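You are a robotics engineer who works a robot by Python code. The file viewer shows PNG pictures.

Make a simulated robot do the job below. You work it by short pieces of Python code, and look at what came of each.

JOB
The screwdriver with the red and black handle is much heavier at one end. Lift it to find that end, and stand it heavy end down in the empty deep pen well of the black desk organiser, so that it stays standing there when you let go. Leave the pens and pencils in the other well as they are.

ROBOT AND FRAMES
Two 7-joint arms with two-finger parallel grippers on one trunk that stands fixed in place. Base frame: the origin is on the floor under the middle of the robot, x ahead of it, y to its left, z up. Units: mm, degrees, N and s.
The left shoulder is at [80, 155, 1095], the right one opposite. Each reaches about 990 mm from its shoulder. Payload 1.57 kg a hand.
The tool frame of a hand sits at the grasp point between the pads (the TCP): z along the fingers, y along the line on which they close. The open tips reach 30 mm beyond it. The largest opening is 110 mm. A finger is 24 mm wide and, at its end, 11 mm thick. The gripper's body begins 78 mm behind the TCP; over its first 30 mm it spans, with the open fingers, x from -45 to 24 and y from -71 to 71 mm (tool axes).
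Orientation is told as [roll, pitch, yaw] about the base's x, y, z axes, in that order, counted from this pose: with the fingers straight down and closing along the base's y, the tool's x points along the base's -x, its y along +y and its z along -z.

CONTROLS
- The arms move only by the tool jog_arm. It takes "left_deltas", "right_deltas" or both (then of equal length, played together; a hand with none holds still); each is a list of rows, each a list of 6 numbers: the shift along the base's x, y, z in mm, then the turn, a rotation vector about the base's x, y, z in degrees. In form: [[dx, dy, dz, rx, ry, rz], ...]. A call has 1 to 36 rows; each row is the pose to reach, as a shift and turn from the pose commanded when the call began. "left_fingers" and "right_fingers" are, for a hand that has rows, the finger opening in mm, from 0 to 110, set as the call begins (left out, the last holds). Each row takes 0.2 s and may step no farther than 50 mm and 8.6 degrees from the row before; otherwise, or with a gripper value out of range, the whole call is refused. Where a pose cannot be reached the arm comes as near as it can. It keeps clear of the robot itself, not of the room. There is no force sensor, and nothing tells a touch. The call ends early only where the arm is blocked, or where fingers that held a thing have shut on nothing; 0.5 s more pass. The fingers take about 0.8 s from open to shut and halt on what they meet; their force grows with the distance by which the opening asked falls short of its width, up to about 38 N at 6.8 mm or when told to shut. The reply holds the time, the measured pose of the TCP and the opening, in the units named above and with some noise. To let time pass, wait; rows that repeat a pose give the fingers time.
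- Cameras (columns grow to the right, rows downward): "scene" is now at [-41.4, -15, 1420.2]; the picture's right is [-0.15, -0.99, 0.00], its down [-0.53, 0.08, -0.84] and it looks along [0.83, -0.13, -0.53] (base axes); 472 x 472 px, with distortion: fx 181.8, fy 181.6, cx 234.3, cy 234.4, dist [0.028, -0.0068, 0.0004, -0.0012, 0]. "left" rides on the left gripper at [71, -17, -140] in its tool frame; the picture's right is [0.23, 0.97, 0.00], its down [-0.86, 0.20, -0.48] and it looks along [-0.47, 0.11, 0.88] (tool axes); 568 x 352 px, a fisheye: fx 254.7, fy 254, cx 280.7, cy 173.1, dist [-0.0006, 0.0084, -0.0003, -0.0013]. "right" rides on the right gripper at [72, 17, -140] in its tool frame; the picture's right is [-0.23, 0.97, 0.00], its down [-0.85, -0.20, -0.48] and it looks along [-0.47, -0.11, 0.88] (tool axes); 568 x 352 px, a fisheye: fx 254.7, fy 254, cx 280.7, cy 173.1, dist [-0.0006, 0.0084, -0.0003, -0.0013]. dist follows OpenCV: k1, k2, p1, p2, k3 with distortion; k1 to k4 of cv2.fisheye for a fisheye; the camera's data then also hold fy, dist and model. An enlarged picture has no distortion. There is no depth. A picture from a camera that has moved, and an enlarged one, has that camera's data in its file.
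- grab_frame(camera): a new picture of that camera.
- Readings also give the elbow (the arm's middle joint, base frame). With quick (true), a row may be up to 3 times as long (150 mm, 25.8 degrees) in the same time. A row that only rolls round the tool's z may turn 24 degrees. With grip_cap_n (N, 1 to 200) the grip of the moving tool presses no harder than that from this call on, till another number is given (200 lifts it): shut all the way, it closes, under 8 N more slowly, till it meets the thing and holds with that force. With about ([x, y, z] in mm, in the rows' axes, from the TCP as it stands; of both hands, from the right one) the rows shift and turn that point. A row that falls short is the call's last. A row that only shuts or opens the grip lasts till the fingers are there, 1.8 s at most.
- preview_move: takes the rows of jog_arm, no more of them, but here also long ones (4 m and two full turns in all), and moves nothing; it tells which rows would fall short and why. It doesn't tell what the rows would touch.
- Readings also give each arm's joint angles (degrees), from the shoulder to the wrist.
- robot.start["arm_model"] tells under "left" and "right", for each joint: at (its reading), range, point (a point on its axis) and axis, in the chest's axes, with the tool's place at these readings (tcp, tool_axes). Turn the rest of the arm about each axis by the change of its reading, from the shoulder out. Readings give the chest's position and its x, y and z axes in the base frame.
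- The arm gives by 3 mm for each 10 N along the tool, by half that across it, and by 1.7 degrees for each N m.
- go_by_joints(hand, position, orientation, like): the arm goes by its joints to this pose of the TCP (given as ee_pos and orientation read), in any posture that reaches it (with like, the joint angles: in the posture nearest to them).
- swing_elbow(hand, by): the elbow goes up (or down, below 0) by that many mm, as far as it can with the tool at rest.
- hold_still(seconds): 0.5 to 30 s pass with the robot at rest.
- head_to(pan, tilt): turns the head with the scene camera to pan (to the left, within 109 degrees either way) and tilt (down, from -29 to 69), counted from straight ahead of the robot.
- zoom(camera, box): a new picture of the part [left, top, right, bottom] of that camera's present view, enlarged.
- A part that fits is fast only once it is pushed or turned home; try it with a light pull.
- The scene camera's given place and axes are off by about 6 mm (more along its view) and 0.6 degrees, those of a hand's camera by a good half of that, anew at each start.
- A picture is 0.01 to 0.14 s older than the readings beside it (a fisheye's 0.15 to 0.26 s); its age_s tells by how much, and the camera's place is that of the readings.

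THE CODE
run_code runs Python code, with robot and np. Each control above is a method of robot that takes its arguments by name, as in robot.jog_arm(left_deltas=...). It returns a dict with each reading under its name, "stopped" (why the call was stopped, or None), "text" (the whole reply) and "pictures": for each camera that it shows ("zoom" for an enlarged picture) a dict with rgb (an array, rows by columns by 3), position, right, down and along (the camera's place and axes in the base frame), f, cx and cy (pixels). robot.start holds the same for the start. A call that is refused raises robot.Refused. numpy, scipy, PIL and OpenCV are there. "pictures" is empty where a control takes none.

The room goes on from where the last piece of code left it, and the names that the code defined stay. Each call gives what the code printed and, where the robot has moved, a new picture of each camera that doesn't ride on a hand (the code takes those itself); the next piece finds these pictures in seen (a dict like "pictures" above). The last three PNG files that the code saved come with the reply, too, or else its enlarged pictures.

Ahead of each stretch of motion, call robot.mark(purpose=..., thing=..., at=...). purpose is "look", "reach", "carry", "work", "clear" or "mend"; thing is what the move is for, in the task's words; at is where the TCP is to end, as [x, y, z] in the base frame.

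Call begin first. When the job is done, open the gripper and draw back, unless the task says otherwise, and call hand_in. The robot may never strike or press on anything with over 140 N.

Request:
begin()

```text
The code runs in /workdir/runs/start0.
clock: 0.0
left_ee_pos: [651.1, 183.0, 1020.5]
left_orientation: [0.0, 0.1, 0.0]
left_grip_width: 110.0
left_joint angles: [-5.7, 32.9, -8.4, 86.6, -5.3, 60.6, 1.2]
left_elbow: [322.4, 185.7, 1400.9]
right_ee_pos: [635.3, -351.6, 1031.1]
right_orientation: [0.0, 0.1, 0.0]
right_grip_width: 110.0
right_joint angles: [16.6, 32.0, -0.2, 81.4, -9.6, 64.2, -12.7]
right_elbow: [310.6, -271.3, 1392.6]
chest position: [82.8, 0.3, 1094.9]
chest axes: [[1.0, -0.0002, -0.0037], [0.0002, 1.0, 0.0004], [0.0037, -0.0004, 1.0]]
head pan, tilt: [-8.8, 32.1]
at 0 s; pictures: scene
```

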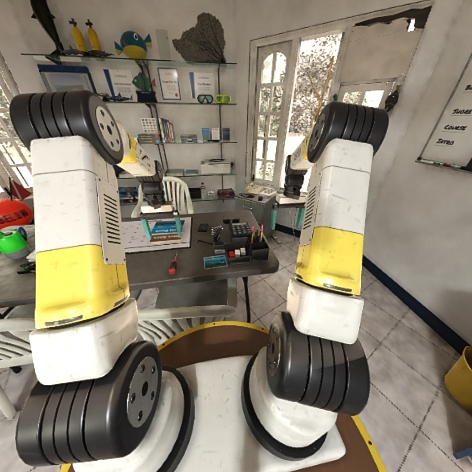

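```python
from PIL import Image
def save(p,name,scale=1):
    im=Image.fromarray(np.asarray(p['rgb']).astype(np.uint8))
    if scale!=1: im=im.resize((int(im.width*scale),int(im.height*scale)),Image.LANCZOS)
    im.save(name)
def info(p):
    return {k:(np.round(v,4).tolist() if k not in('model',) and not isinstance(v,str) else v) for k,v in p.items() if k!='rgb'}
z0=robot.zoom(camera='scene',box=[150,190,290,300])['pictures']['zoom']
print(z0['rgb'].shape,info(z0)); save(z0,'z0.png')
l0=robot.grab_frame(camera='left')['pictures']['left']; r0=robot.grab_frame(camera='right')['pictures']['right']
save(l0,'l0.png',2);save(r0,'r0.png',2)
print(info(l0),info(r0))
print(robot.start['arm_model'])
print(robot.start.keys())
```

```text
(472, 472, 3) {'position': [-41.4, -15.0, 1420.2], 'right': [-0.1532, -0.9882, 0.0001], 'down': [-0.5285, 0.0818, -0.845], 'along': [0.835, -0.1295, -0.5348], 'f': 615.8, 'cx': 283.3, 'cy': 200.3, 'age_s': 0.045}
{'position': [580.3, 166.4, 1162.5], 'right': [-0.2266, 0.9739, 0.001], 'down': [0.8556, 0.1986, 0.478], 'along': [0.4654, 0.1091, -0.8784], 'f': 254.7, 'cx': 280.7, 'cy': 173.1, 'fy': 254.0, 'dist': [-0.0006, 0.0084, -0.0003, -0.0013], 'model': 'fisheye', 'age_s': 0.246} {'position': [564.9, -335.3, 1169.8], 'right': [0.2279, 0.9736, -0.0004], 'down': [0.855, -0.1999, 0.4787], 'along': [0.466, -0.1094, -0.878], 'f': 254.7, 'cx': 280.7, 'cy': 173.1, 'fy': 254.0, 'dist': [-0.0006, 0.0084, -0.0003, -0.0013], 'model': 'fisheye', 'age_s': 0.226}
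{'left': {'at': [-5.7, 32.86, -8.42, 86.58, -5.29, 60.56, 1.19], 'range': [[-129.0, 129.0], [-84.0, 118.0], [-147.0, 147.0], [2.0, 147.0], [-164.0, 164.0], [-115.0, 115.0], [-172.0, 172.0]], 'point': [[-3.5, 131.5, -147.7], [-4.0, 155.5, 0.3], [59.1, 165.0, 99.2], [239.0, 186.3, 309.0], [354.9, 187.4, 288.5], [561.6, 183.1, 173.6], [562.1, 183.0, 103.6]], 'axis': [[-0.0036, 0.1597, 0.9871], [0.0999, 0.9823, -0.1586], [-0.5368, -0.081, -0.8398], [-0.0238, 0.9964, -0.0808], [-0.8739, 0.0185, 0.4857], [0.021, 0.9998, -0.0002], [-0.0066, 0.0004, 1.0]], 'slides': [False, False, False, False, False, False, False], 'tcp': [563.2, 183.0, -69.3], 'tool_axes': [[-1.0, 0.0003, -0.0066], [0.0003, 1.0, -0.0004], [0.0066, -0.0004, -1.0]]}, 'right': {'at': [16.57, 31.97, -0.18, 81.35, -9.6, 64.19, -12.72], 'range': [[-129.0, 129.0], [-84.0, 118.0], [-147.0, 147.0], [2.0, 147.0], [-164.0, 164.0], [-115.0, 115.0], [-172.0, 172.0]], 'point': [[-3.5, -130.7, -147.6], [-4.0, -154.5, 0.5], [55.3, -187.9, 96.4], [225.2, -271.9, 298.8], [337.7, -303.9, 285.2], [546.0, -350.9, 183.6], [546.5, -350.9, 113.6]], 'axis': [[0.0036, 0.1589, -0.9873], [0.2846, 0.9463, 0.1533], [0.5045, -0.2838, 0.8154], [0.2872, 0.9458, 0.1515], [0.8808, -0.1986, -0.4297], [0.2204, 0.9754, 0.001], [0.0064, -0.0004, -1.0]], 'slides': [False, False, False, False, False, False, False], 'tcp': [547.6, -351.0, -59.4], 'tool_axes': [[-1.0, 0.0003, -0.0064], [0.0003, 1.0, -0.0004], [0.0064, -0.0004, -1.0]]}}
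dict_keys(['stopped', 'text', 'clock', 'left_ee_pos', 'left_orientation', 'left_grip_width', 'left_joint angles', 'left_elbow', 'right_ee_pos', 'right_orientation', 'right_grip_width', 'right_joint angles', 'right_elbow', 'chest position', 'chest axes', 'head pan, tilt', 'pictures', 'arm_model'])
at 0 s; pictures: z0.png, l0.png, r0.png
```

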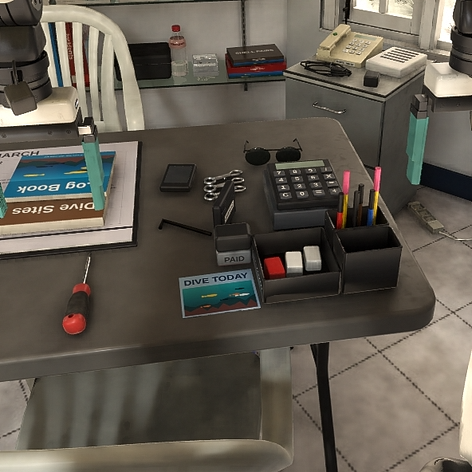

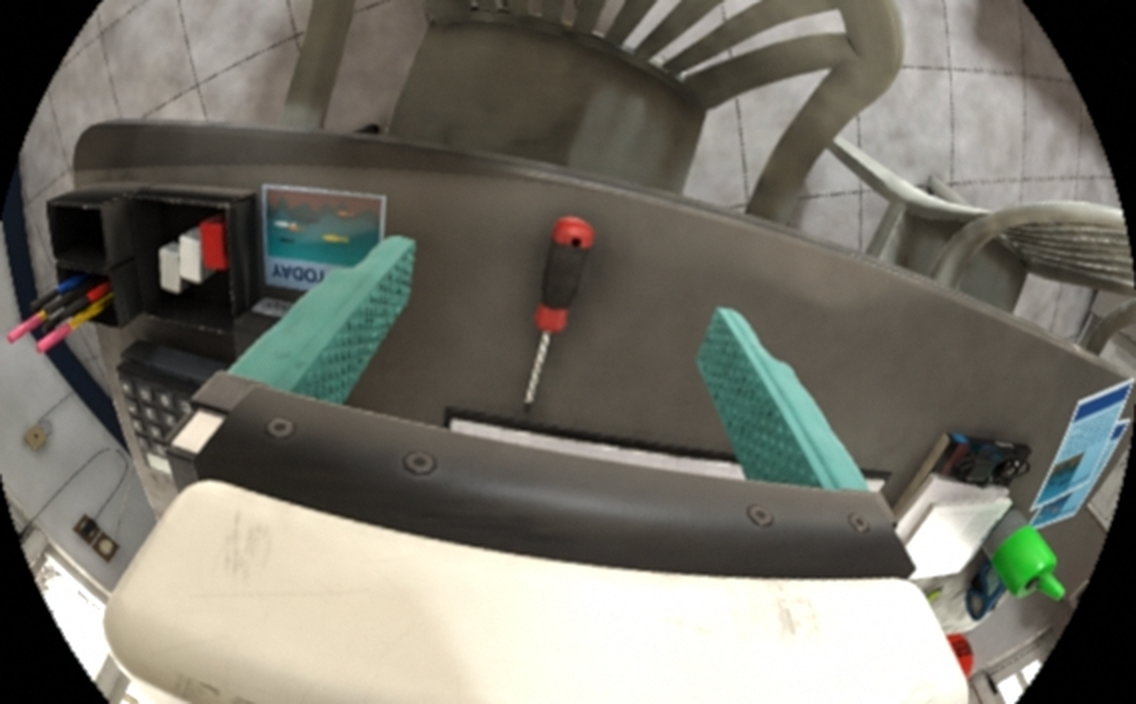

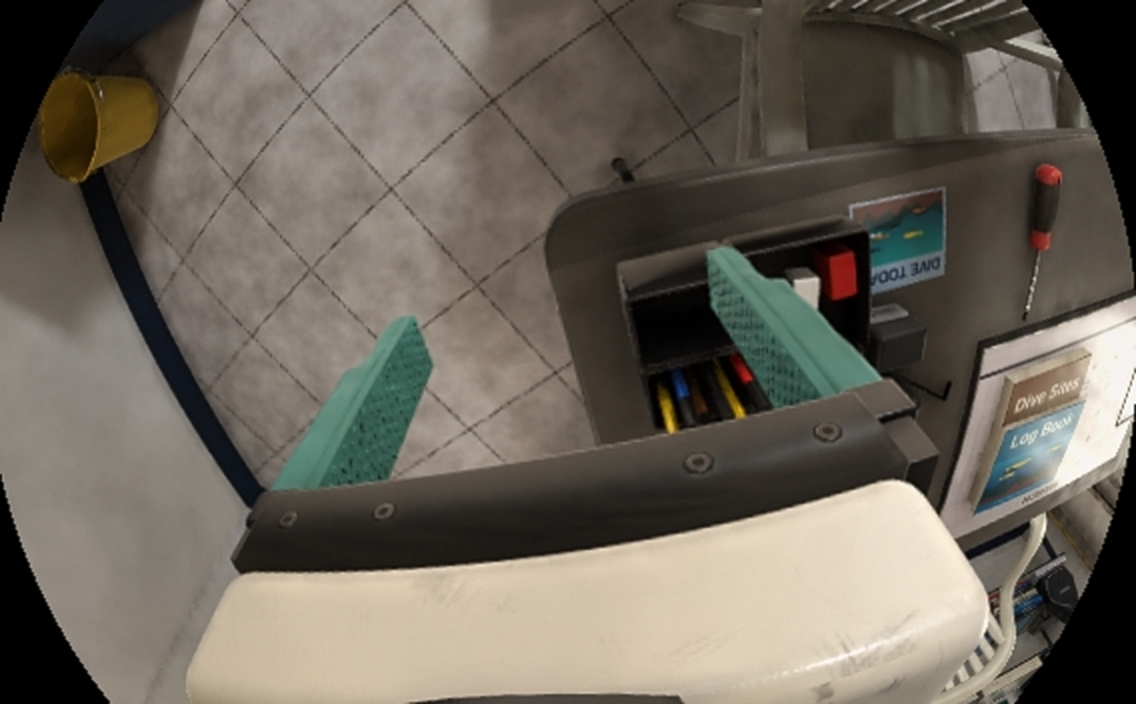

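```python
za=robot.zoom(camera='scene',box=[155,245,195,285])['pictures']['zoom']; save(za,'za.png',2)
zb=robot.zoom(camera='scene',box=[220,218,280,278])['pictures']['zoom']; save(zb,'zb.png',2)
zc=robot.zoom(camera='left',box=[210,95,350,215])['pictures']['zoom']; save(zc,'zc.png',2)
for z in (za,zb,zc): print(z['rgb'].shape,info(z))
```

```text
(472, 472, 3) {'position': [-41.4, -15.0, 1420.2], 'right': [-0.1532, -0.9882, 0.0001], 'down': [-0.5285, 0.0818, -0.845], 'along': [0.835, -0.1295, -0.5348], 'f': 2149.1, 'cx': 933.1, 'cy': -124.7, 'age_s': 0.045}
(472, 472, 3) {'position': [-41.4, -15.0, 1420.2], 'right': [-0.1532, -0.9882, 0.0001], 'down': [-0.5285, 0.0818, -0.845], 'along': [0.835, -0.1295, -0.5348], 'f': 1428.9, 'cx': 112.6, 'cy': 129.2, 'age_s': 0.045}
(568, 568, 3) {'position': [580.3, 166.4, 1162.5], 'right': [-0.2266, 0.9739, 0.001], 'down': [0.8556, 0.1986, 0.478], 'along': [0.4654, 0.1091, -0.8784], 'f': 974.8, 'cx': 286.8, 'cy': 359.5, 'age_s': 0.246}
at 0 s; pictures: za.png, zb.png, zc.png
```

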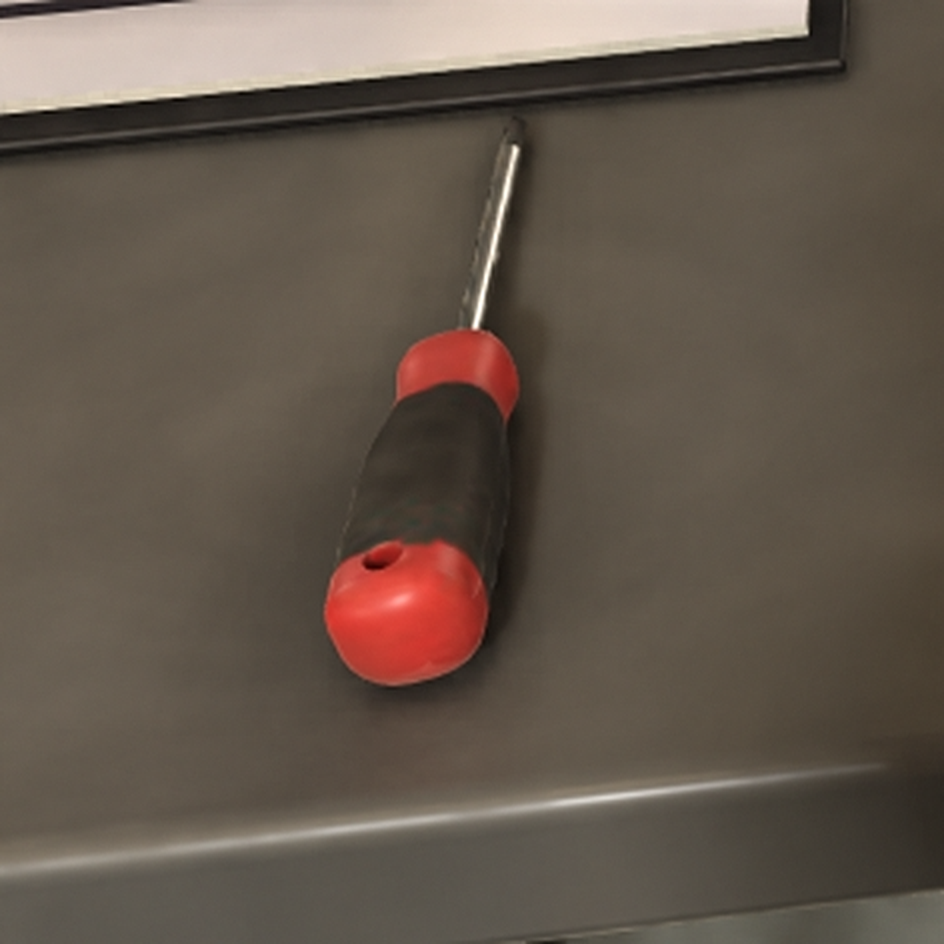

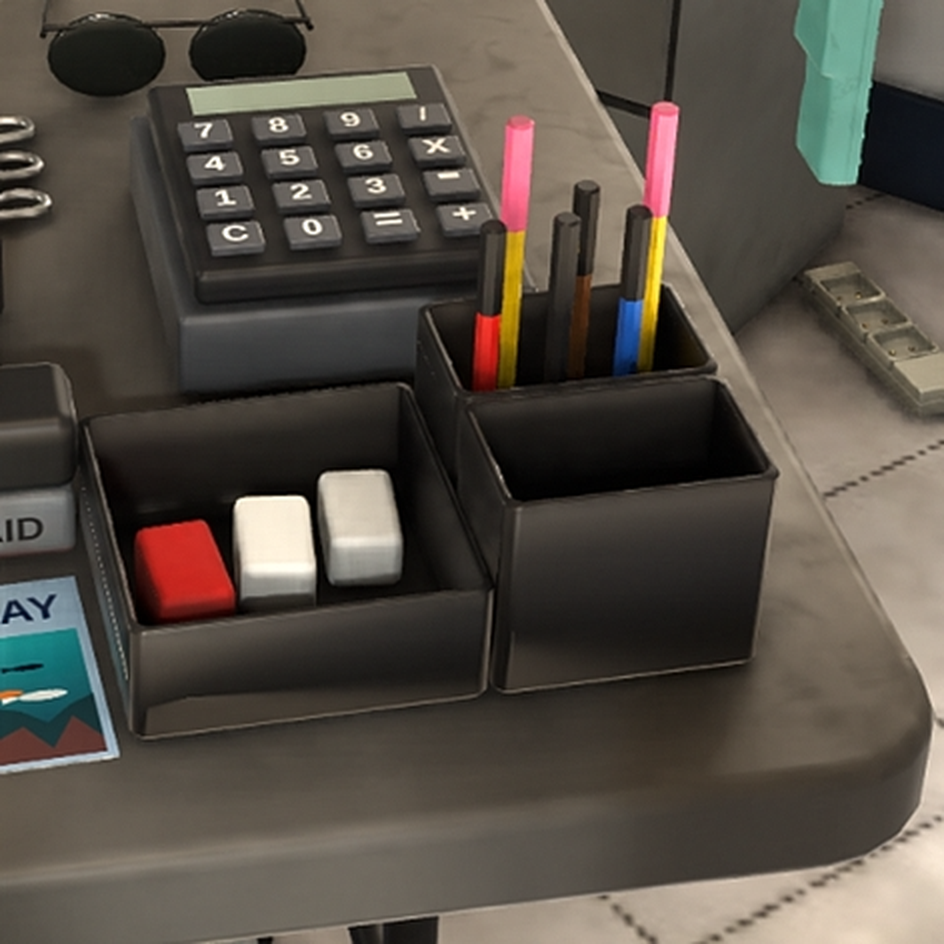

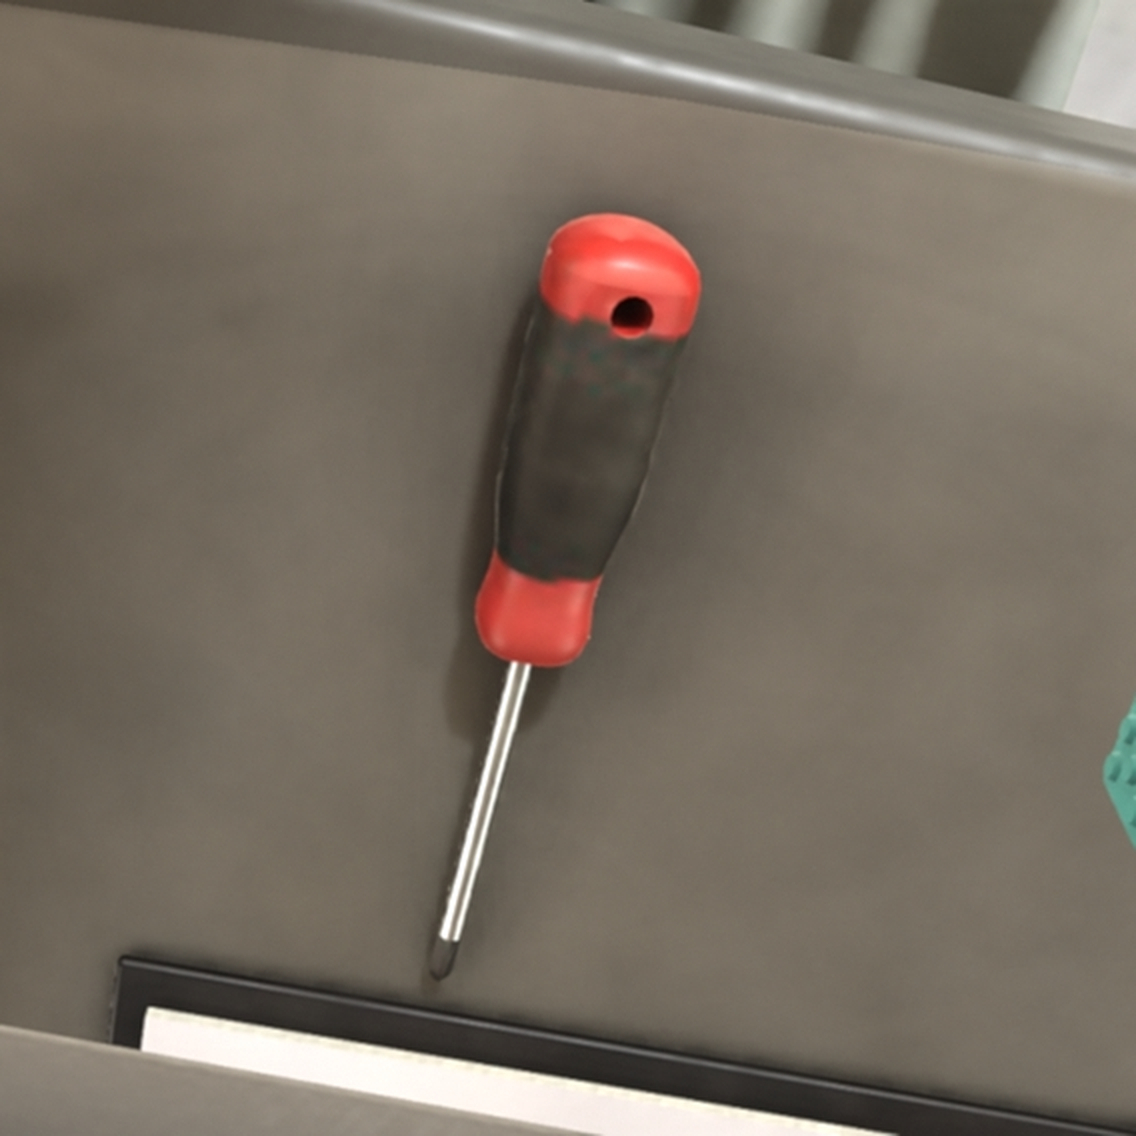

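```python
zd=robot.zoom(camera='right',box=[470,70,568,168])['pictures']['zoom']; save(zd,'zd.png',2)
ze=robot.zoom(camera='right',box=[295,90,455,230])['pictures']['zoom']; save(ze,'ze.png',2)
zf=robot.zoom(camera='left',box=[0,70,140,190])['pictures']['zoom']; save(zf,'zf.png',2)
for z in (zd,ze,zf): print(z['rgb'].shape,info(z))
```

```text
(568, 568, 3) {'position': [564.9, -335.3, 1169.8], 'right': [0.2279, 0.9736, -0.0004], 'down': [0.855, -0.1999, 0.4787], 'along': [0.466, -0.1094, -0.878], 'f': 268.0, 'cx': -6.8, 'cy': 574.5, 'age_s': 0.226}
(568, 568, 3) {'position': [564.9, -335.3, 1169.8], 'right': [0.2279, 0.9736, -0.0004], 'down': [0.855, -0.1999, 0.4787], 'along': [0.466, -0.1094, -0.878], 'f': 713.5, 'cx': -40.2, 'cy': 332.0, 'age_s': 0.226}
(568, 568, 3) {'position': [580.3, 166.4, 1162.5], 'right': [-0.2266, 0.9739, 0.001], 'down': [0.8556, 0.1986, 0.478], 'along': [0.4654, 0.1091, -0.8784], 'f': 251.2, 'cx': 538.5, 'cy': 538.5, 'age_s': 0.246}
at 0 s; pictures: zd.png, ze.png, zf.png
```

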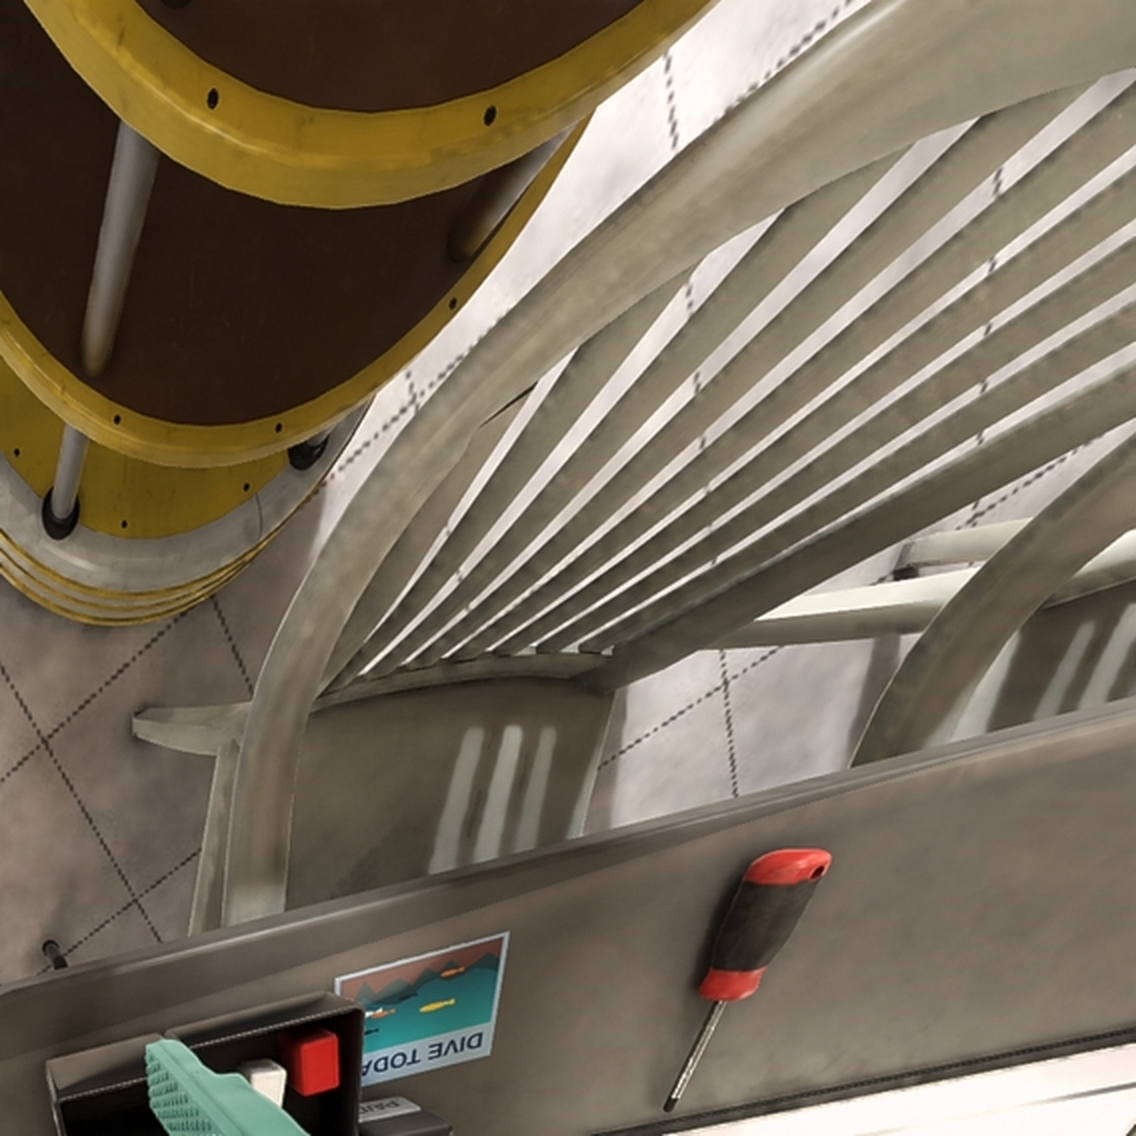

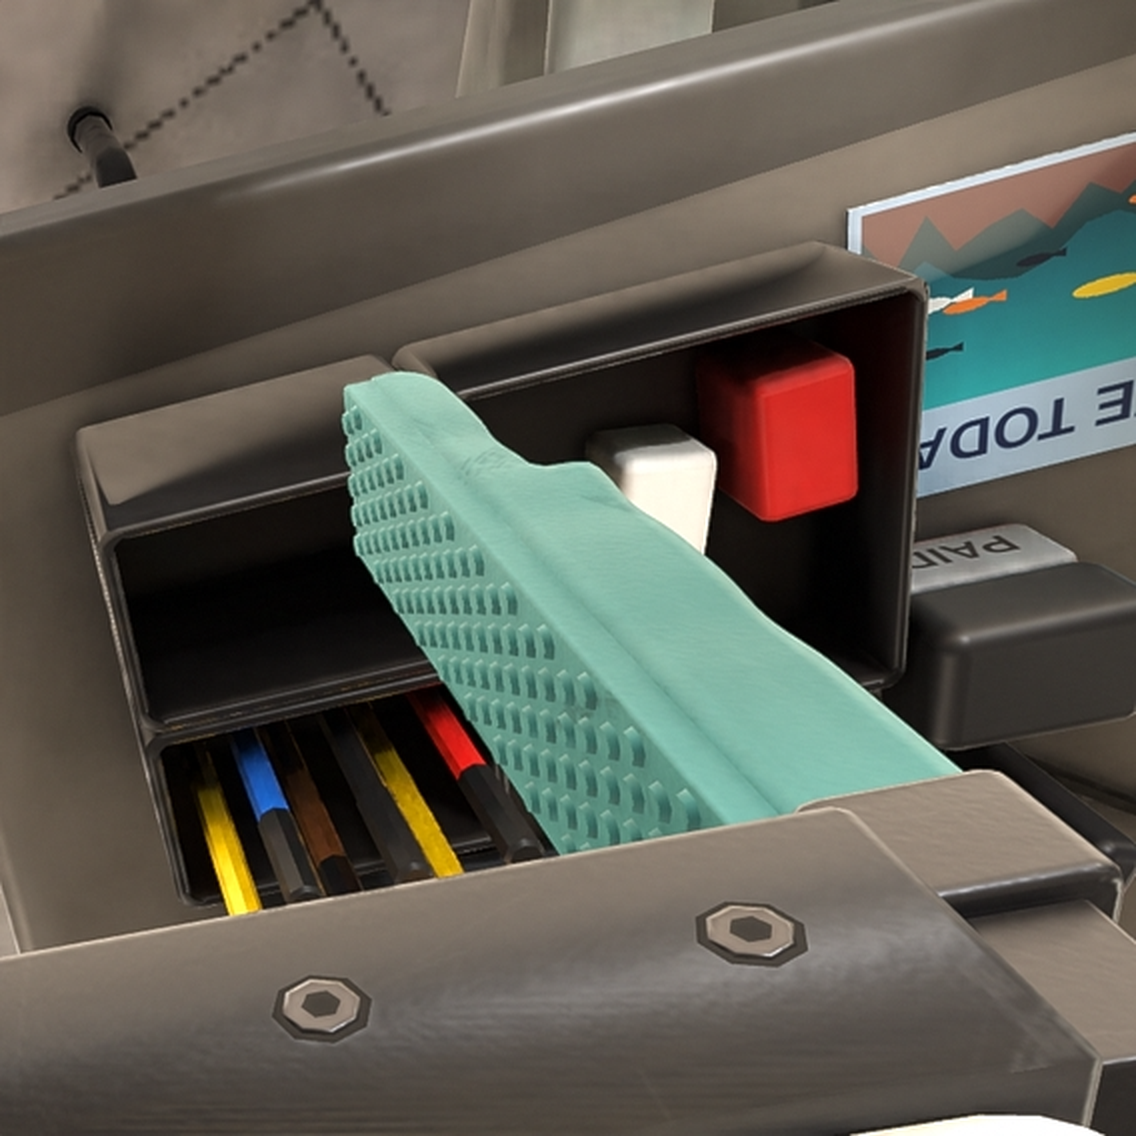

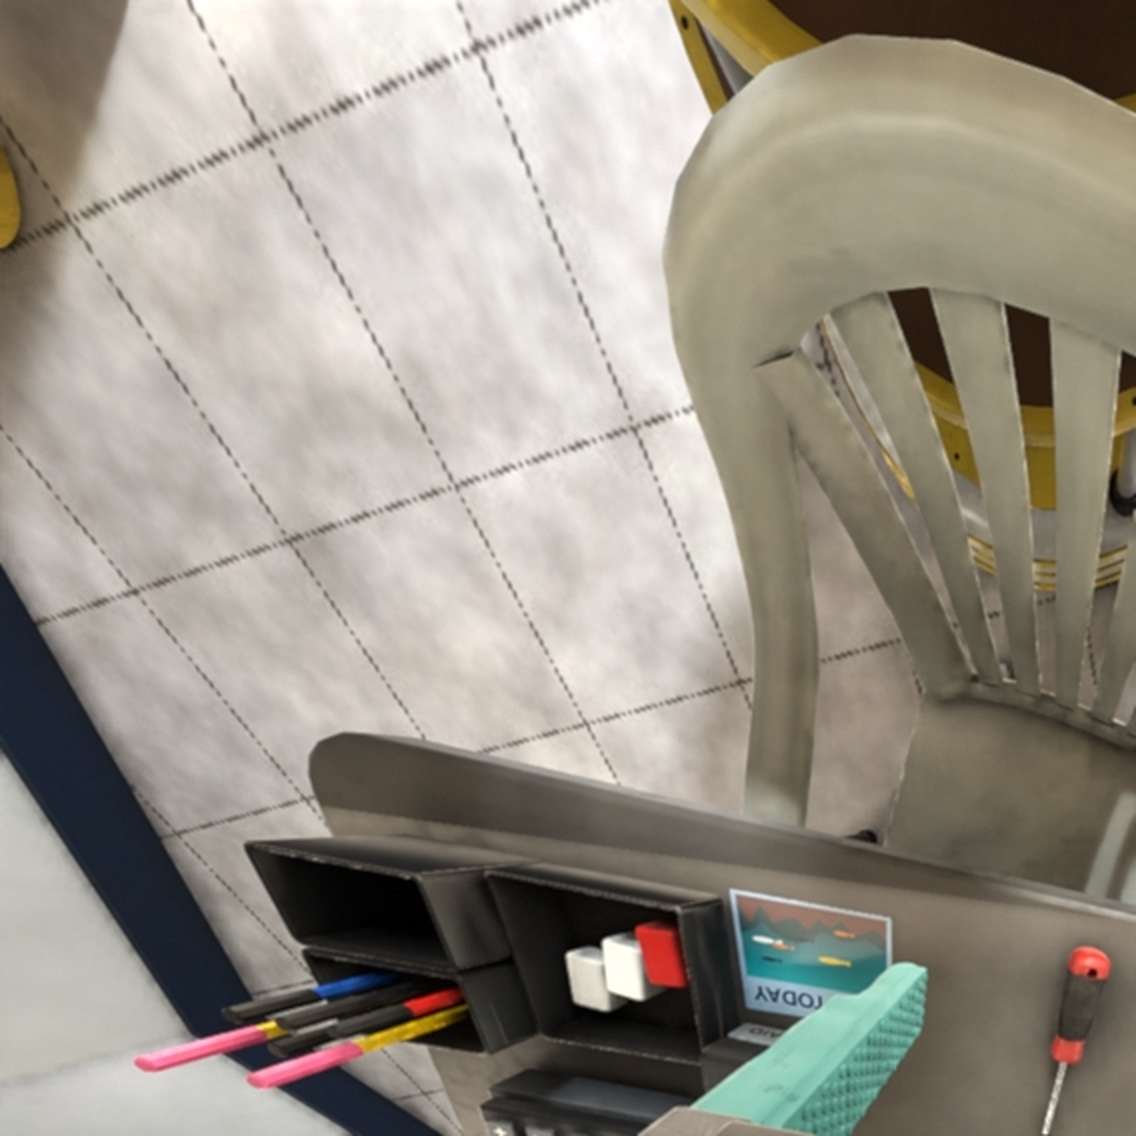

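```python
def ray(p,u,v,s=2):
    u=(u+0.5)/s-0.5; v=(v+0.5)/s-0.5
    d=np.array(p['along'])+np.array(p['right'])*(u-p['cx'])/p['f']+np.array(p['down'])*(v-p['cy'])/p.get('fy',p['f'])
    return np.array(p['position'],float), d/np.linalg.norm(d)
def tri(*rs):
    A=np.zeros((3,3));b=np.zeros(3)
    for o,d in rs:
        M=np.eye(3)-np.outer(d,d);A+=M;b+=M@o
    x=np.linalg.solve(A,b)
    return x,[round(float(np.linalg.norm(np.cross(x-o,d))),1) for o,d in rs]
def onz(r,z):
    o,d=r; return o+d*(z-o[2])/d[2]
def proj(p,X,s=2):
    q=np.array(X)-np.array(p['position']); z=q@np.array(p['along'])
    return np.array([(p['cx']+p['f']*(q@np.array(p['right']))/z+0.5)*s-0.5,(p['cy']+p['f']*(q@np.array(p['down']))/z+0.5)*s-0.5])
np.set_printoptions(precision=1,suppress=True)
print('tip',tri(ray(za,516,119),ray(zc,439,979),ray(zd,668,1110)))
print('tip LR',tri(ray(zc,439,979),ray(zd,668,1110)))
print('hole',tri(ray(za,382,556),ray(zc,632,316),ray(zd,819,872)))
print('hole LR',tri(ray(zc,632,316),ray(zd,819,872)))
print('pad corner',tri(ray(za,845,66),ray(zc,121,959)))
print('card corner near right',tri(ray(zb,119,757),ray(ze,848,209),ray(zf,730,889)))
print('card corner near left',tri(ray(z0,182,317,1),ray(zd,509,932),ray(zf,891,917)))
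print('well near right top',tri(ray(zb,777,474),ray(ze,102,535),ray(zf,246,844)))
print('well far right top',tri(ray(zb,720,375),ray(ze,148,733),ray(zf,301,944)))
print('well near left top',tri(ray(zb,510,505),ray(zf,418,877)))
print('well far left top',tri(ray(zb,464,402),ray(zf,459,970)))
print('well near right bottom',tri(ray(zb,752,660),ray(ze,78,432)))
print('well near left bottom',tri(ray(zb,497,692),ray(ze,377,355),ray(zf,535,864)))
print('pink1',tri(ray(zb,520,122),ray(zf,254,1081)))
print('pink2',tri(ray(zb,665,107),ray(zf,141,1064)))
print('chair top?')
```

```text
tip (array([887.9, 197.5, 744.3]), [4.2, 4.3, 0.5])
tip LR (array([889.8, 201.7, 739.9]), [0.7, 0.7])
hole (array([697.4, 201.6, 768.8]), [3.8, 5.3, 1.9])
hole LR (array([697.9, 205.9, 764.2]), [2.7, 2.7])
pad corner (array([904.4, 115. , 739.8]), [4.0, 4.0])
card corner near right (array([704.2, -91.3, 739.8]), [2.0, 2.9, 3.9])
card corner near left (array([698.6,  34. , 740.1]), [3.0, 3.0, 5.6])
well near right top (array([ 718.2, -324.4,  825.8]), [2.3, 2.6, 2.8])
well far right top (array([ 780.3, -322.4,  825.6]), [2.7, 3.3, 3.1])
well near left top (array([ 714.6, -229.9,  824.9]), [1.9, 1.9])
well far left top (array([ 776.2, -227.6,  824.2]), [2.8, 2.8])
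well near right bottom (array([ 720.2, -323.9,  743. ]), [2.9, 2.9])
well near left bottom (array([ 715.4, -229.9,  744.4]), [1.4, 2.6, 1.3])
pink1 (array([ 819.4, -254.5,  915.2]), [1.1, 1.1])
pink2 (array([ 820.5, -308.2,  916. ]), [1.2, 1.2])
chair top?
at 0 s; pictures: none, as the robot has not moved
```

```python
zg=robot.zoom(camera='right',box=[500,78,545,165])['pictures']['zoom']; save(zg,'zg.png',2); print(info(zg))
def crop(p,box,name,k=6,s=2,gain=1):
    a=np.clip(np.asarray(p['rgb']).astype(float)*gain,0,255).astype(np.uint8)
    im=Image.fromarray(a).crop([int(b/s) for b in box]); im=im.resize((im.width*k,im.height*k),Image.BICUBIC); im.save(name)
crop(zd,[620,820,880,1130],'c1.png',6)
crop(zc,[360,620,640,1020],'c2.png',5,gain=1.4)
```

```text
{'position': [564.9, -335.3, 1169.8], 'right': [0.2279, 0.9736, -0.0004], 'down': [0.855, -0.1999, 0.4787], 'along': [0.466, -0.1094, -0.878], 'f': 854.0, 'cx': -988.5, 'cy': 583.0, 'age_s': 0.226}
at 0 s; pictures: zg.png, c1.png, c2.png
```

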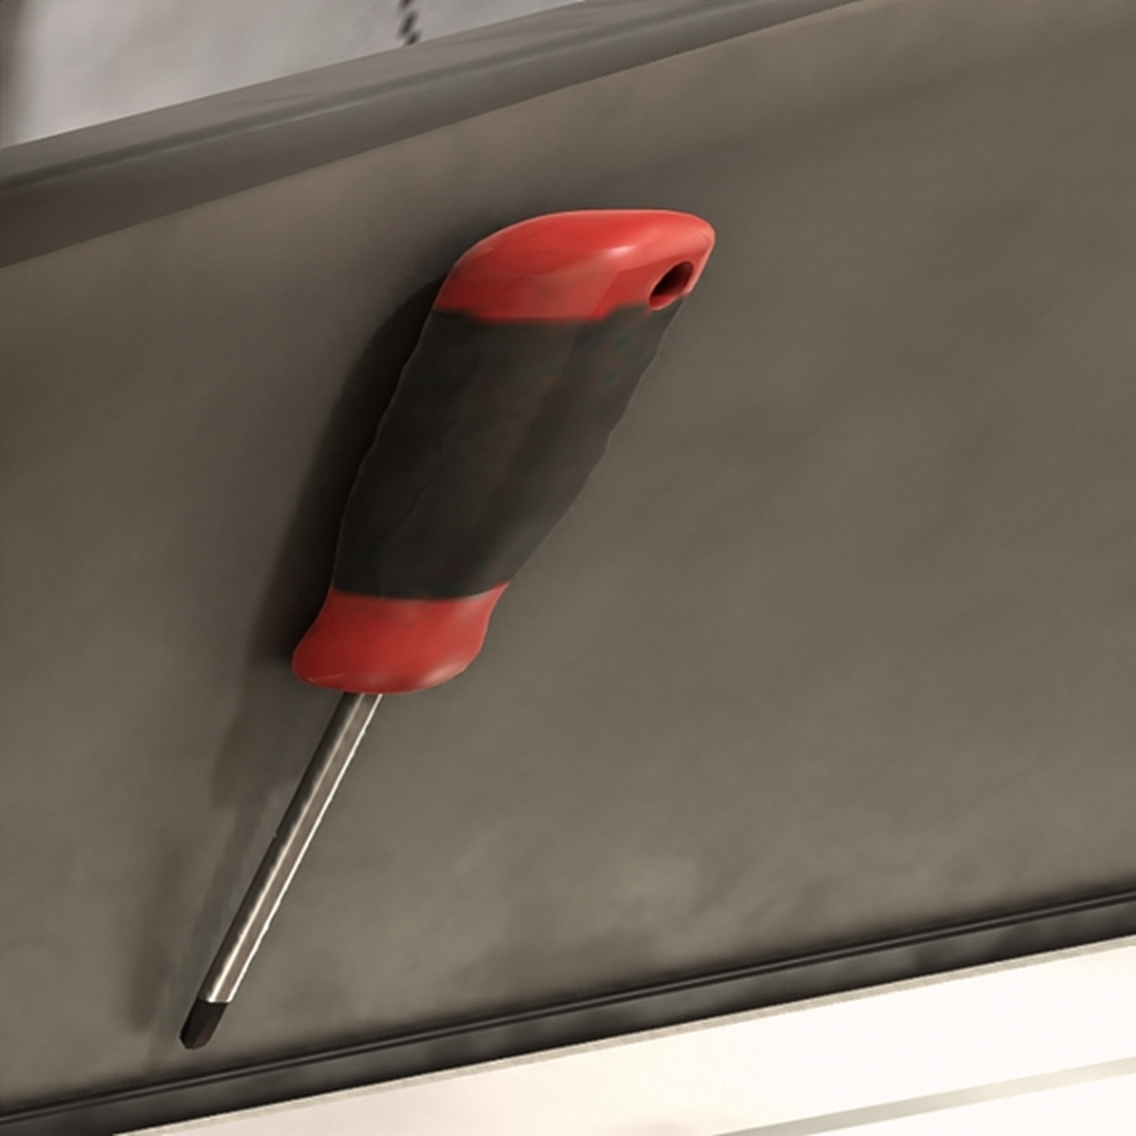

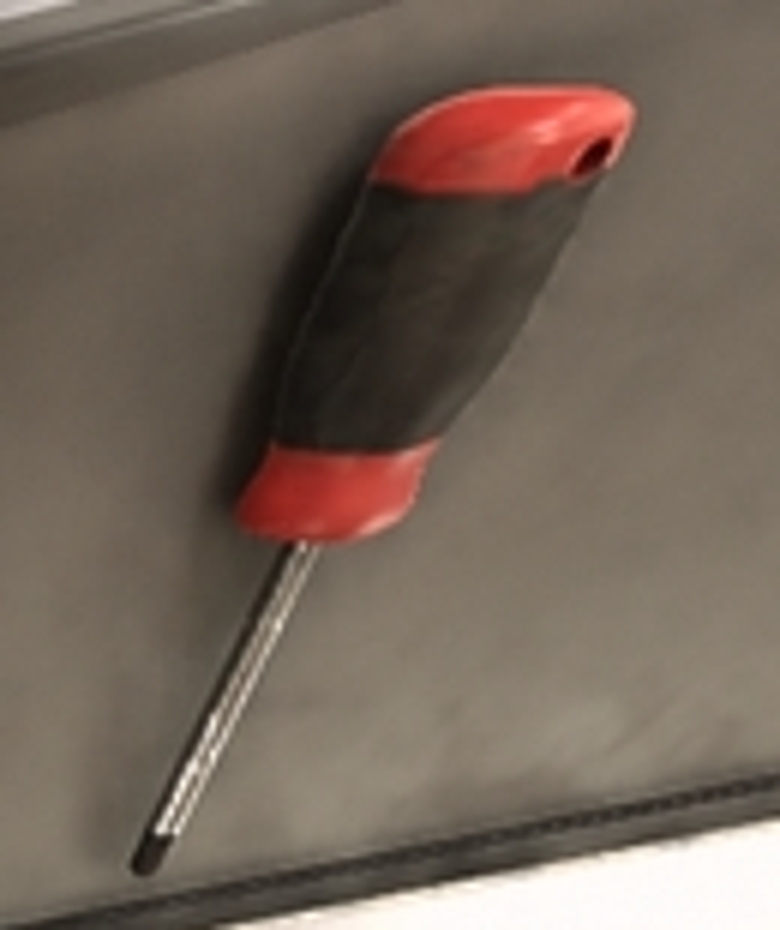

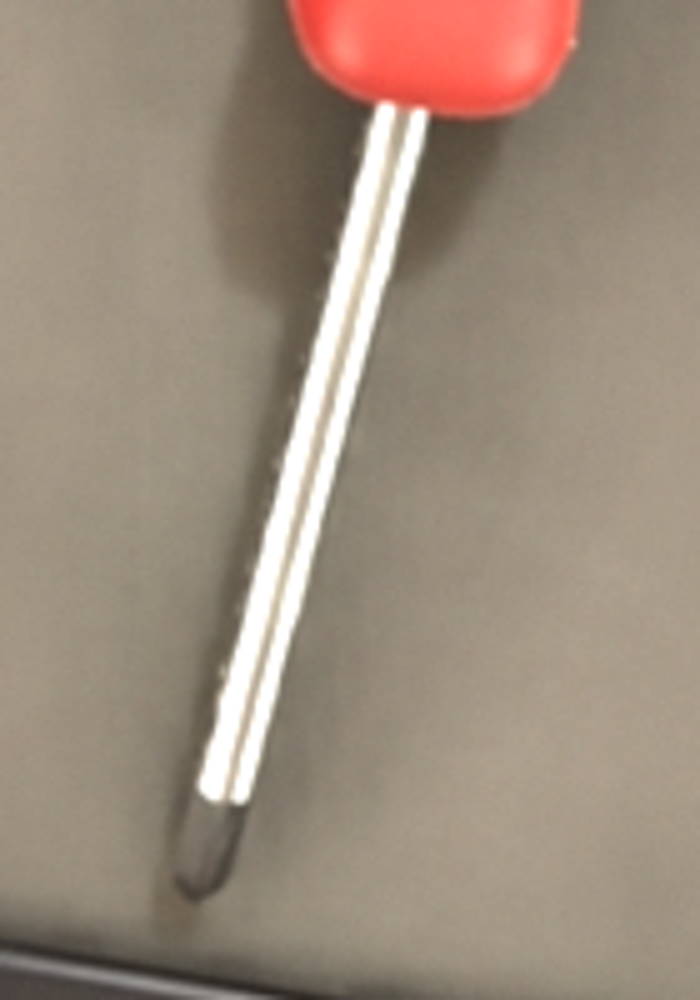

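```python
from scipy.optimize import least_squares
from scipy.spatial.transform import Rotation as Rot
obs={
'tip':[(za,516,119),(zc,439,979),(zg,189,1048)],
'tipband':[(za,511,144),(zc,449,939),(zg,216,1001)],
'hole':[(za,382,556),(zc,632,317),(zg,671,286)],
'pad':[(za,845,66),(zc,121,959)],
'cardR':[(zb,119,757),(ze,848,209),(zf,730,889),(zd,335,978)],
'cardL':[(z0,182,317.5),(zd,509,932),(zf,891,917)],
'cardFL':[(z0,179,277.5),(zd,491,1055)],
'cardFR':[(zb,75,577),(zf,747,1013)],
'wNR':[(zb,777,474),(ze,102,535),(zf,246,844)],
'wFR':[(zb,720,375),(ze,148,733),(zf,301,944)],
'wNL':[(zb,510,505),(zf,418,877)],
'wFL':[(zb,464,402),(zf,459,970)],
'wNRb':[(zb,752,660),(ze,78,432)],
'wNLb':[(zb,497,692),(ze,377,355),(zf,535,864)],
'trayNL':[(zb,134,629),(ze,922,284),(zf,682,909)],
'trayFL':[(zb,85,421),(ze,903,680),(zf,701,1060)],
'pink1':[(zb,520,122),(zf,254,1081)],
'pink2':[(zb,665,107),(zf,141,1064)],
}
def camid(p): 
    y=p['position'][1]; return 0 if abs(y+15)<5 else (1 if y>0 else 2)
def adj(p,c):
    R=Rot.from_rotvec(np.radians(c[3:])); q=dict(p)
    q['position']=np.array(p['position'])+c[:3]
    for k in('right','down','along'): q[k]=R.apply(np.array(p[k],float))
    return q
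names=list(obs)
X0=np.array([tri(*[ray(p,u,v,1 if p is z0 else 2) for p,u,v in obs[n]])[0] for n in names])
sig=np.array([[6,5,5,.5,.5,.5],[3,3,3,.3,.3,.3],[3,3,3,.3,.3,.3]])
def res(x):
    C=x[:18].reshape(3,6);X=x[18:].reshape(-1,3);r=list((C/sig).ravel())
    for n,P in zip(names,X):
        for p,u,v in obs[n]:
            o,d=ray(adj(p,C[camid(p)]),u,v,1 if p is z0 else 2)
            r+=list(np.cross(P-o,d)/0.7)
    zz=[X[names.index(k)][2] for k in('cardR','cardL','cardFL','cardFR')]
    r+=list((np.array(zz)-np.mean(zz))/0.5)
    return np.array(r)
s=least_squares(res,np.r_[np.zeros(18),X0.ravel()])
C=s.x[:18].reshape(3,6);XX=dict(zip(names,s.x[18:].reshape(-1,3)))
print(np.round(C,2).tolist(),s.cost)
for n in names: print(n,XX[n],tri(*[ray(adj(p,C[camid(p)]),u,v,1 if p is z0 else 2) for p,u,v in obs[n]])[1])
A=lambda p: adj(p,C[camid(p)])
def plane(p,a,b):
    o,d1=ray(p,*a);_,d2=ray(p,*b);n=np.cross(d1,d2);n/=np.linalg.norm(n);return n,n@o
n1,_=plane(A(zc),(449,939),(519,663)); n2,_=plane(A(zg),(216,1001),(363,694)); n3,_=plane(A(za),(511,144),(470,328))
d=np.cross(n1,n2);print((d/np.linalg.norm(d)).tolist()); d=np.cross(n3,n2);print((d/np.linalg.norm(d)).tolist())
```

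```text
[[-0.71, -0.85, -2.77, -0.14, -0.17, 0.49], [3.17, -0.87, -0.75, -0.26, 0.06, -0.04], [-3.0, 1.18, 1.74, 0.19, 0.1, 0.1]] 35.80964624703568
tip [884.3 198.1 748.5] [0.2, 0.2, 0.2]
tipband [869.4 197.5 751. ] [0.5, 0.4, 0.8]
hole [695.1 201.8 772.3] [0.9, 0.6, 0.5]
pad [898.7 116.3 746.3] [0.1, 0.1]
cardR [702.  -88.9 744.3] [0.2, 0.3, 0.2, 0.2]
cardL [696.   35.5 744.3] [0.8, 0.9, 1.1]
cardFL [796.   40.8 744.6] [0.0, 0.0]
cardFR [806.2 -84.  744. ] [1.1, 1.1]
wNR [ 716.9 -320.4  829.7] [0.8, 0.8, 0.5]
wFR [ 778.6 -318.1  829.5] [0.8, 0.1, 0.7]
wNL [ 714.3 -225.5  829.5] [0.0, 0.0]
wFL [ 774.5 -222.3  829.6] [1.0, 1.0]
wNRb [ 716.5 -319.2  748.3] [0.6, 0.6]
wNLb [ 713.6 -226.5  749.2] [2.2, 0.5, 2.4]
trayNL [711.  -95.4 792.1] [0.9, 0.2, 1.0]
trayFL [831.1 -92.3 796.6] [1.0, 1.2, 0.9]
pink1 [ 816.7 -248.   920. ] [0.1, 0.1]
pink2 [ 818.1 -301.2  920.9] [0.1, 0.1]
[0.9990501455882208, -0.0038609750209265717, -0.043403910792031056]
[0.9988777081159799, 0.0012989685097914228, -0.04734592812246853]
at 0 s; pictures: none, as the robot has not moved
```

```python
from PIL import ImageDraw
def overlay(p,lines,name,s=2,gain=1.0):
    a=np.clip(np.asarray(p['rgb']).astype(float)*gain,0,255).astype(np.uint8)
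    im=Image.fromarray(a); im=im.resize((im.width*s,im.height*s),Image.LANCZOS); dr=ImageDraw.Draw(im)
    for L,col in lines:
        dr.line([tuple(proj(p,X,s)) for X in L],fill=col,width=1)
    im.save(name)
prof=[(0,3),(3,12),(10,16.5),(30,16.5),(50,16.5),(65,16),(80,14),(92,12),(104,13.8),(112,11),(114,3.2),(150,3.2),(187,3.2),(202,0.5)]
def rings(butt,tip,prof=prof):
    butt=np.array(butt,float);a=np.array(tip)-butt;a/=np.linalg.norm(a)
    u=np.cross(a,[0.1,1,0.05]);u/=np.linalg.norm(u);v=np.cross(a,u)
    return [([butt+a*t+r*(u*np.cos(q)+v*np.sin(q)) for q in np.linspace(0,2*np.pi,40)],'cyan') for t,r in prof]
Ls=rings([682.5,198.3,759.4],[884.3,197.6,750.3])
overlay(A(zc),Ls,'o1.png');overlay(A(zg),Ls,'o2.png');overlay(A(za),Ls,'o3.png')
print('edge',onz(ray(A(za),400,822),742),onz(ray(A(zb),400,825),742),onz(ray(A(zb),900,660),742))
print('pens',tri(ray(A(zb),492,225),ray(A(zf),273,1050),ray(A(ze),522,850)),tri(ray(A(zb),639,210),ray(A(zf),227,1016),ray(A(ze),300,890)))
```

```text
edge [644.4 195.5 742. ] [ 657.4 -179.1  742. ] [ 715.6 -375.8  742. ]
pens (array([ 792.3, -238. ,  901.3]), [8.6, 13.4, 6.7]) (array([ 797.6, -289.9,  889.9]), [1.8, 1.8, 3.4])
at 0 s; pictures: o1.png, o2.png, o3.png
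```

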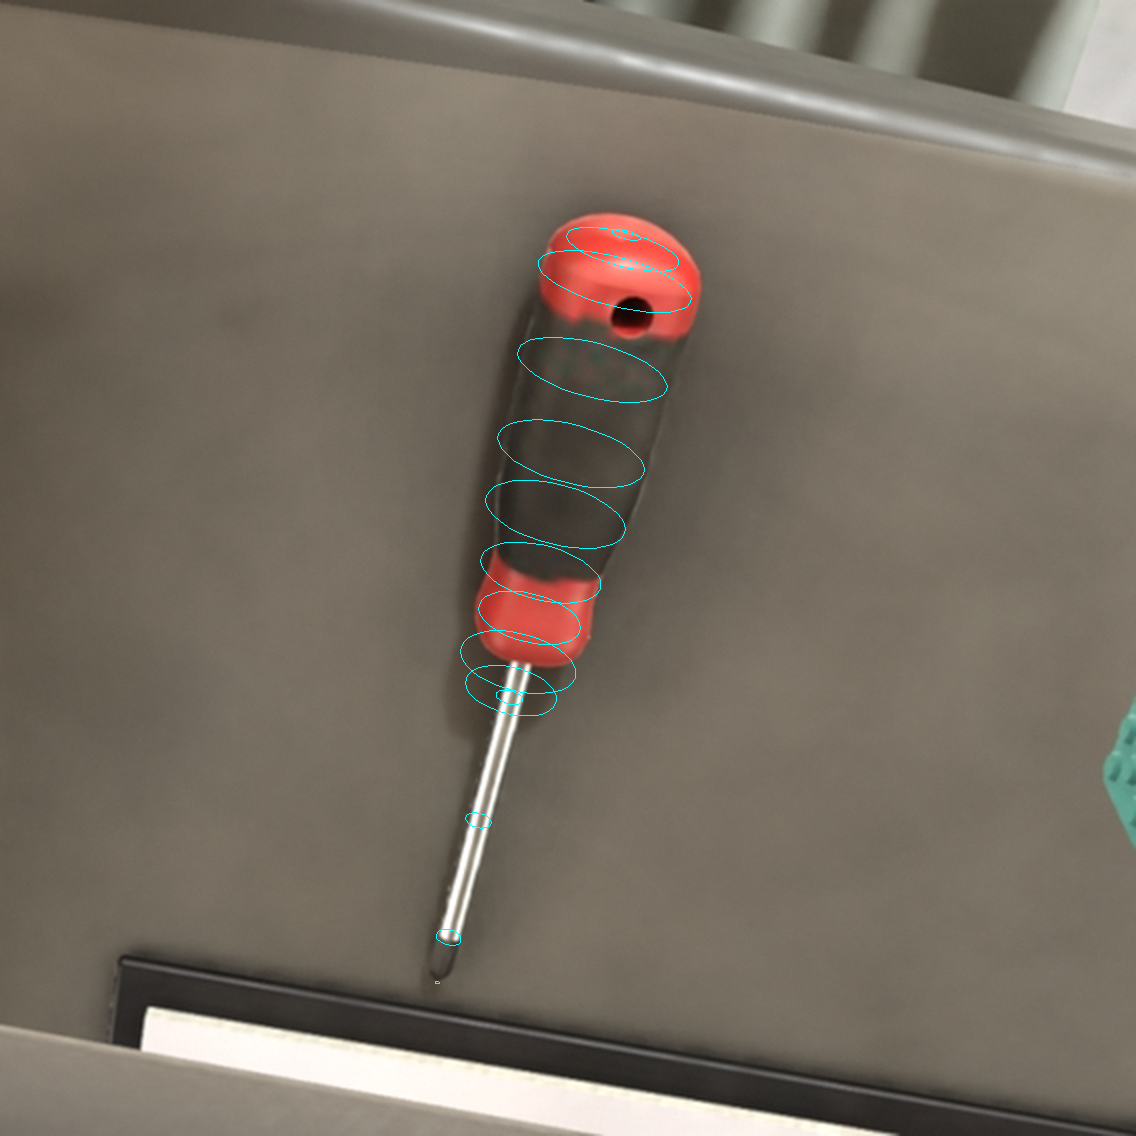

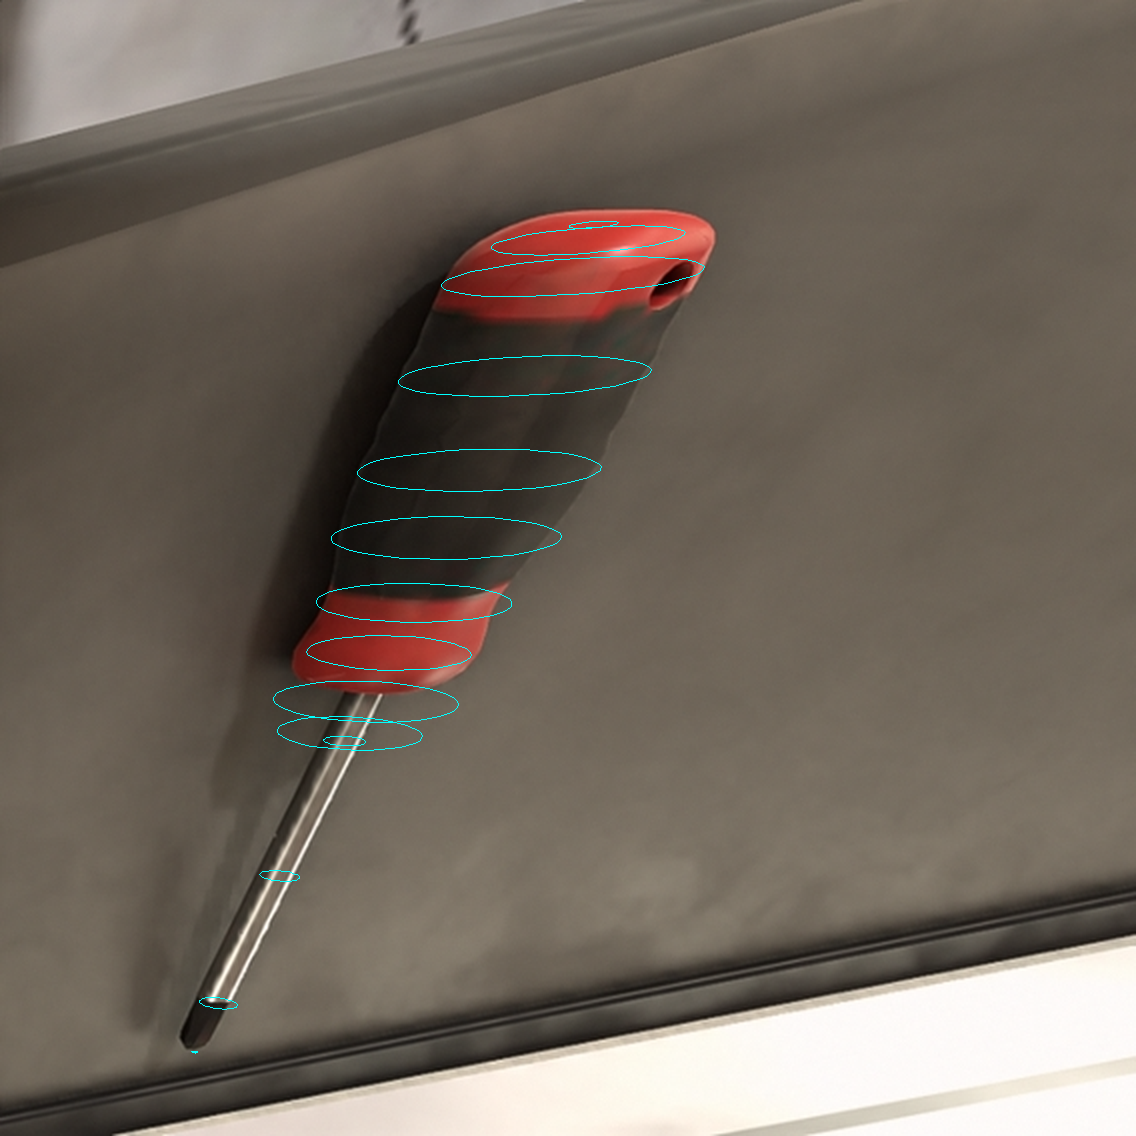

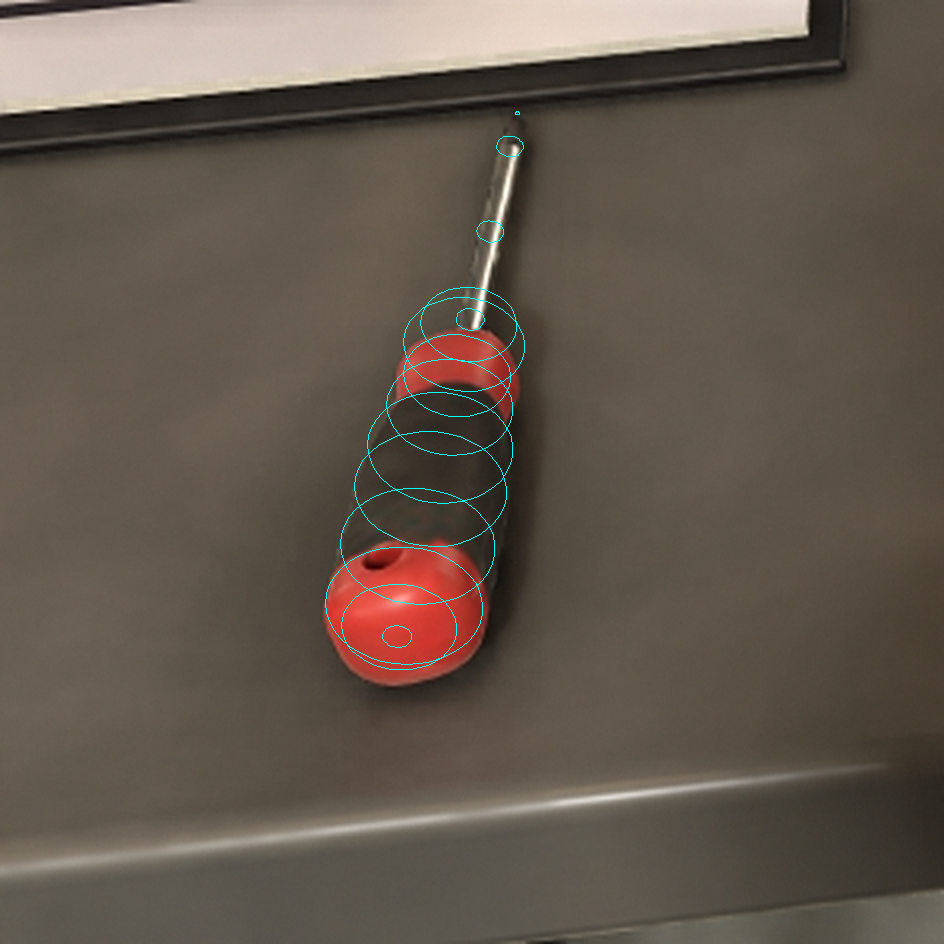

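```python
zh=robot.zoom(camera='left',box=[140,90,420,260])['pictures']['zoom']
zi=robot.zoom(camera='scene',box=[135,190,195,250])['pictures']['zoom']
zj=robot.zoom(camera='scene',box=[260,185,315,240])['pictures']['zoom']
R0=np.diag([-1.,1,-1])
def Rtool(o): return Rot.from_euler('xyz',o,degrees=True).as_matrix()@R0
def fingers(pos,ori,w):
    R=Rtool(ori);L=[]
    for sg in(-1,1):
        y=sg*w/2
        L.append(([np.array(pos)+R@np.array(q) for q in[(-12,y,-40),(-12,y,30),(12,y,30),(12,y,-40)]],'red'))
        L.append(([np.array(pos)+R@np.array(q) for q in[(-12,y,30),(-12,y+sg*11,30),(12,y+sg*11,30),(12,y,30)]],'yellow'))
        L.append(([np.array(pos)+R@np.array(q) for q in[(-12,y,0),(12,y,0)]],'blue'))
    return L
st=robot.start
FL=fingers(st['left_ee_pos'],st['left_orientation'],110);FR=fingers(st['right_ee_pos'],st['right_orientation'],110)
overlay(A(zh),FL,'o1.png');overlay(A(zi),FL,'o2.png');overlay(A(zj),FR,'o3.png')
```

```text
at 0 s; pictures: o1.png, o2.png, o3.png
```

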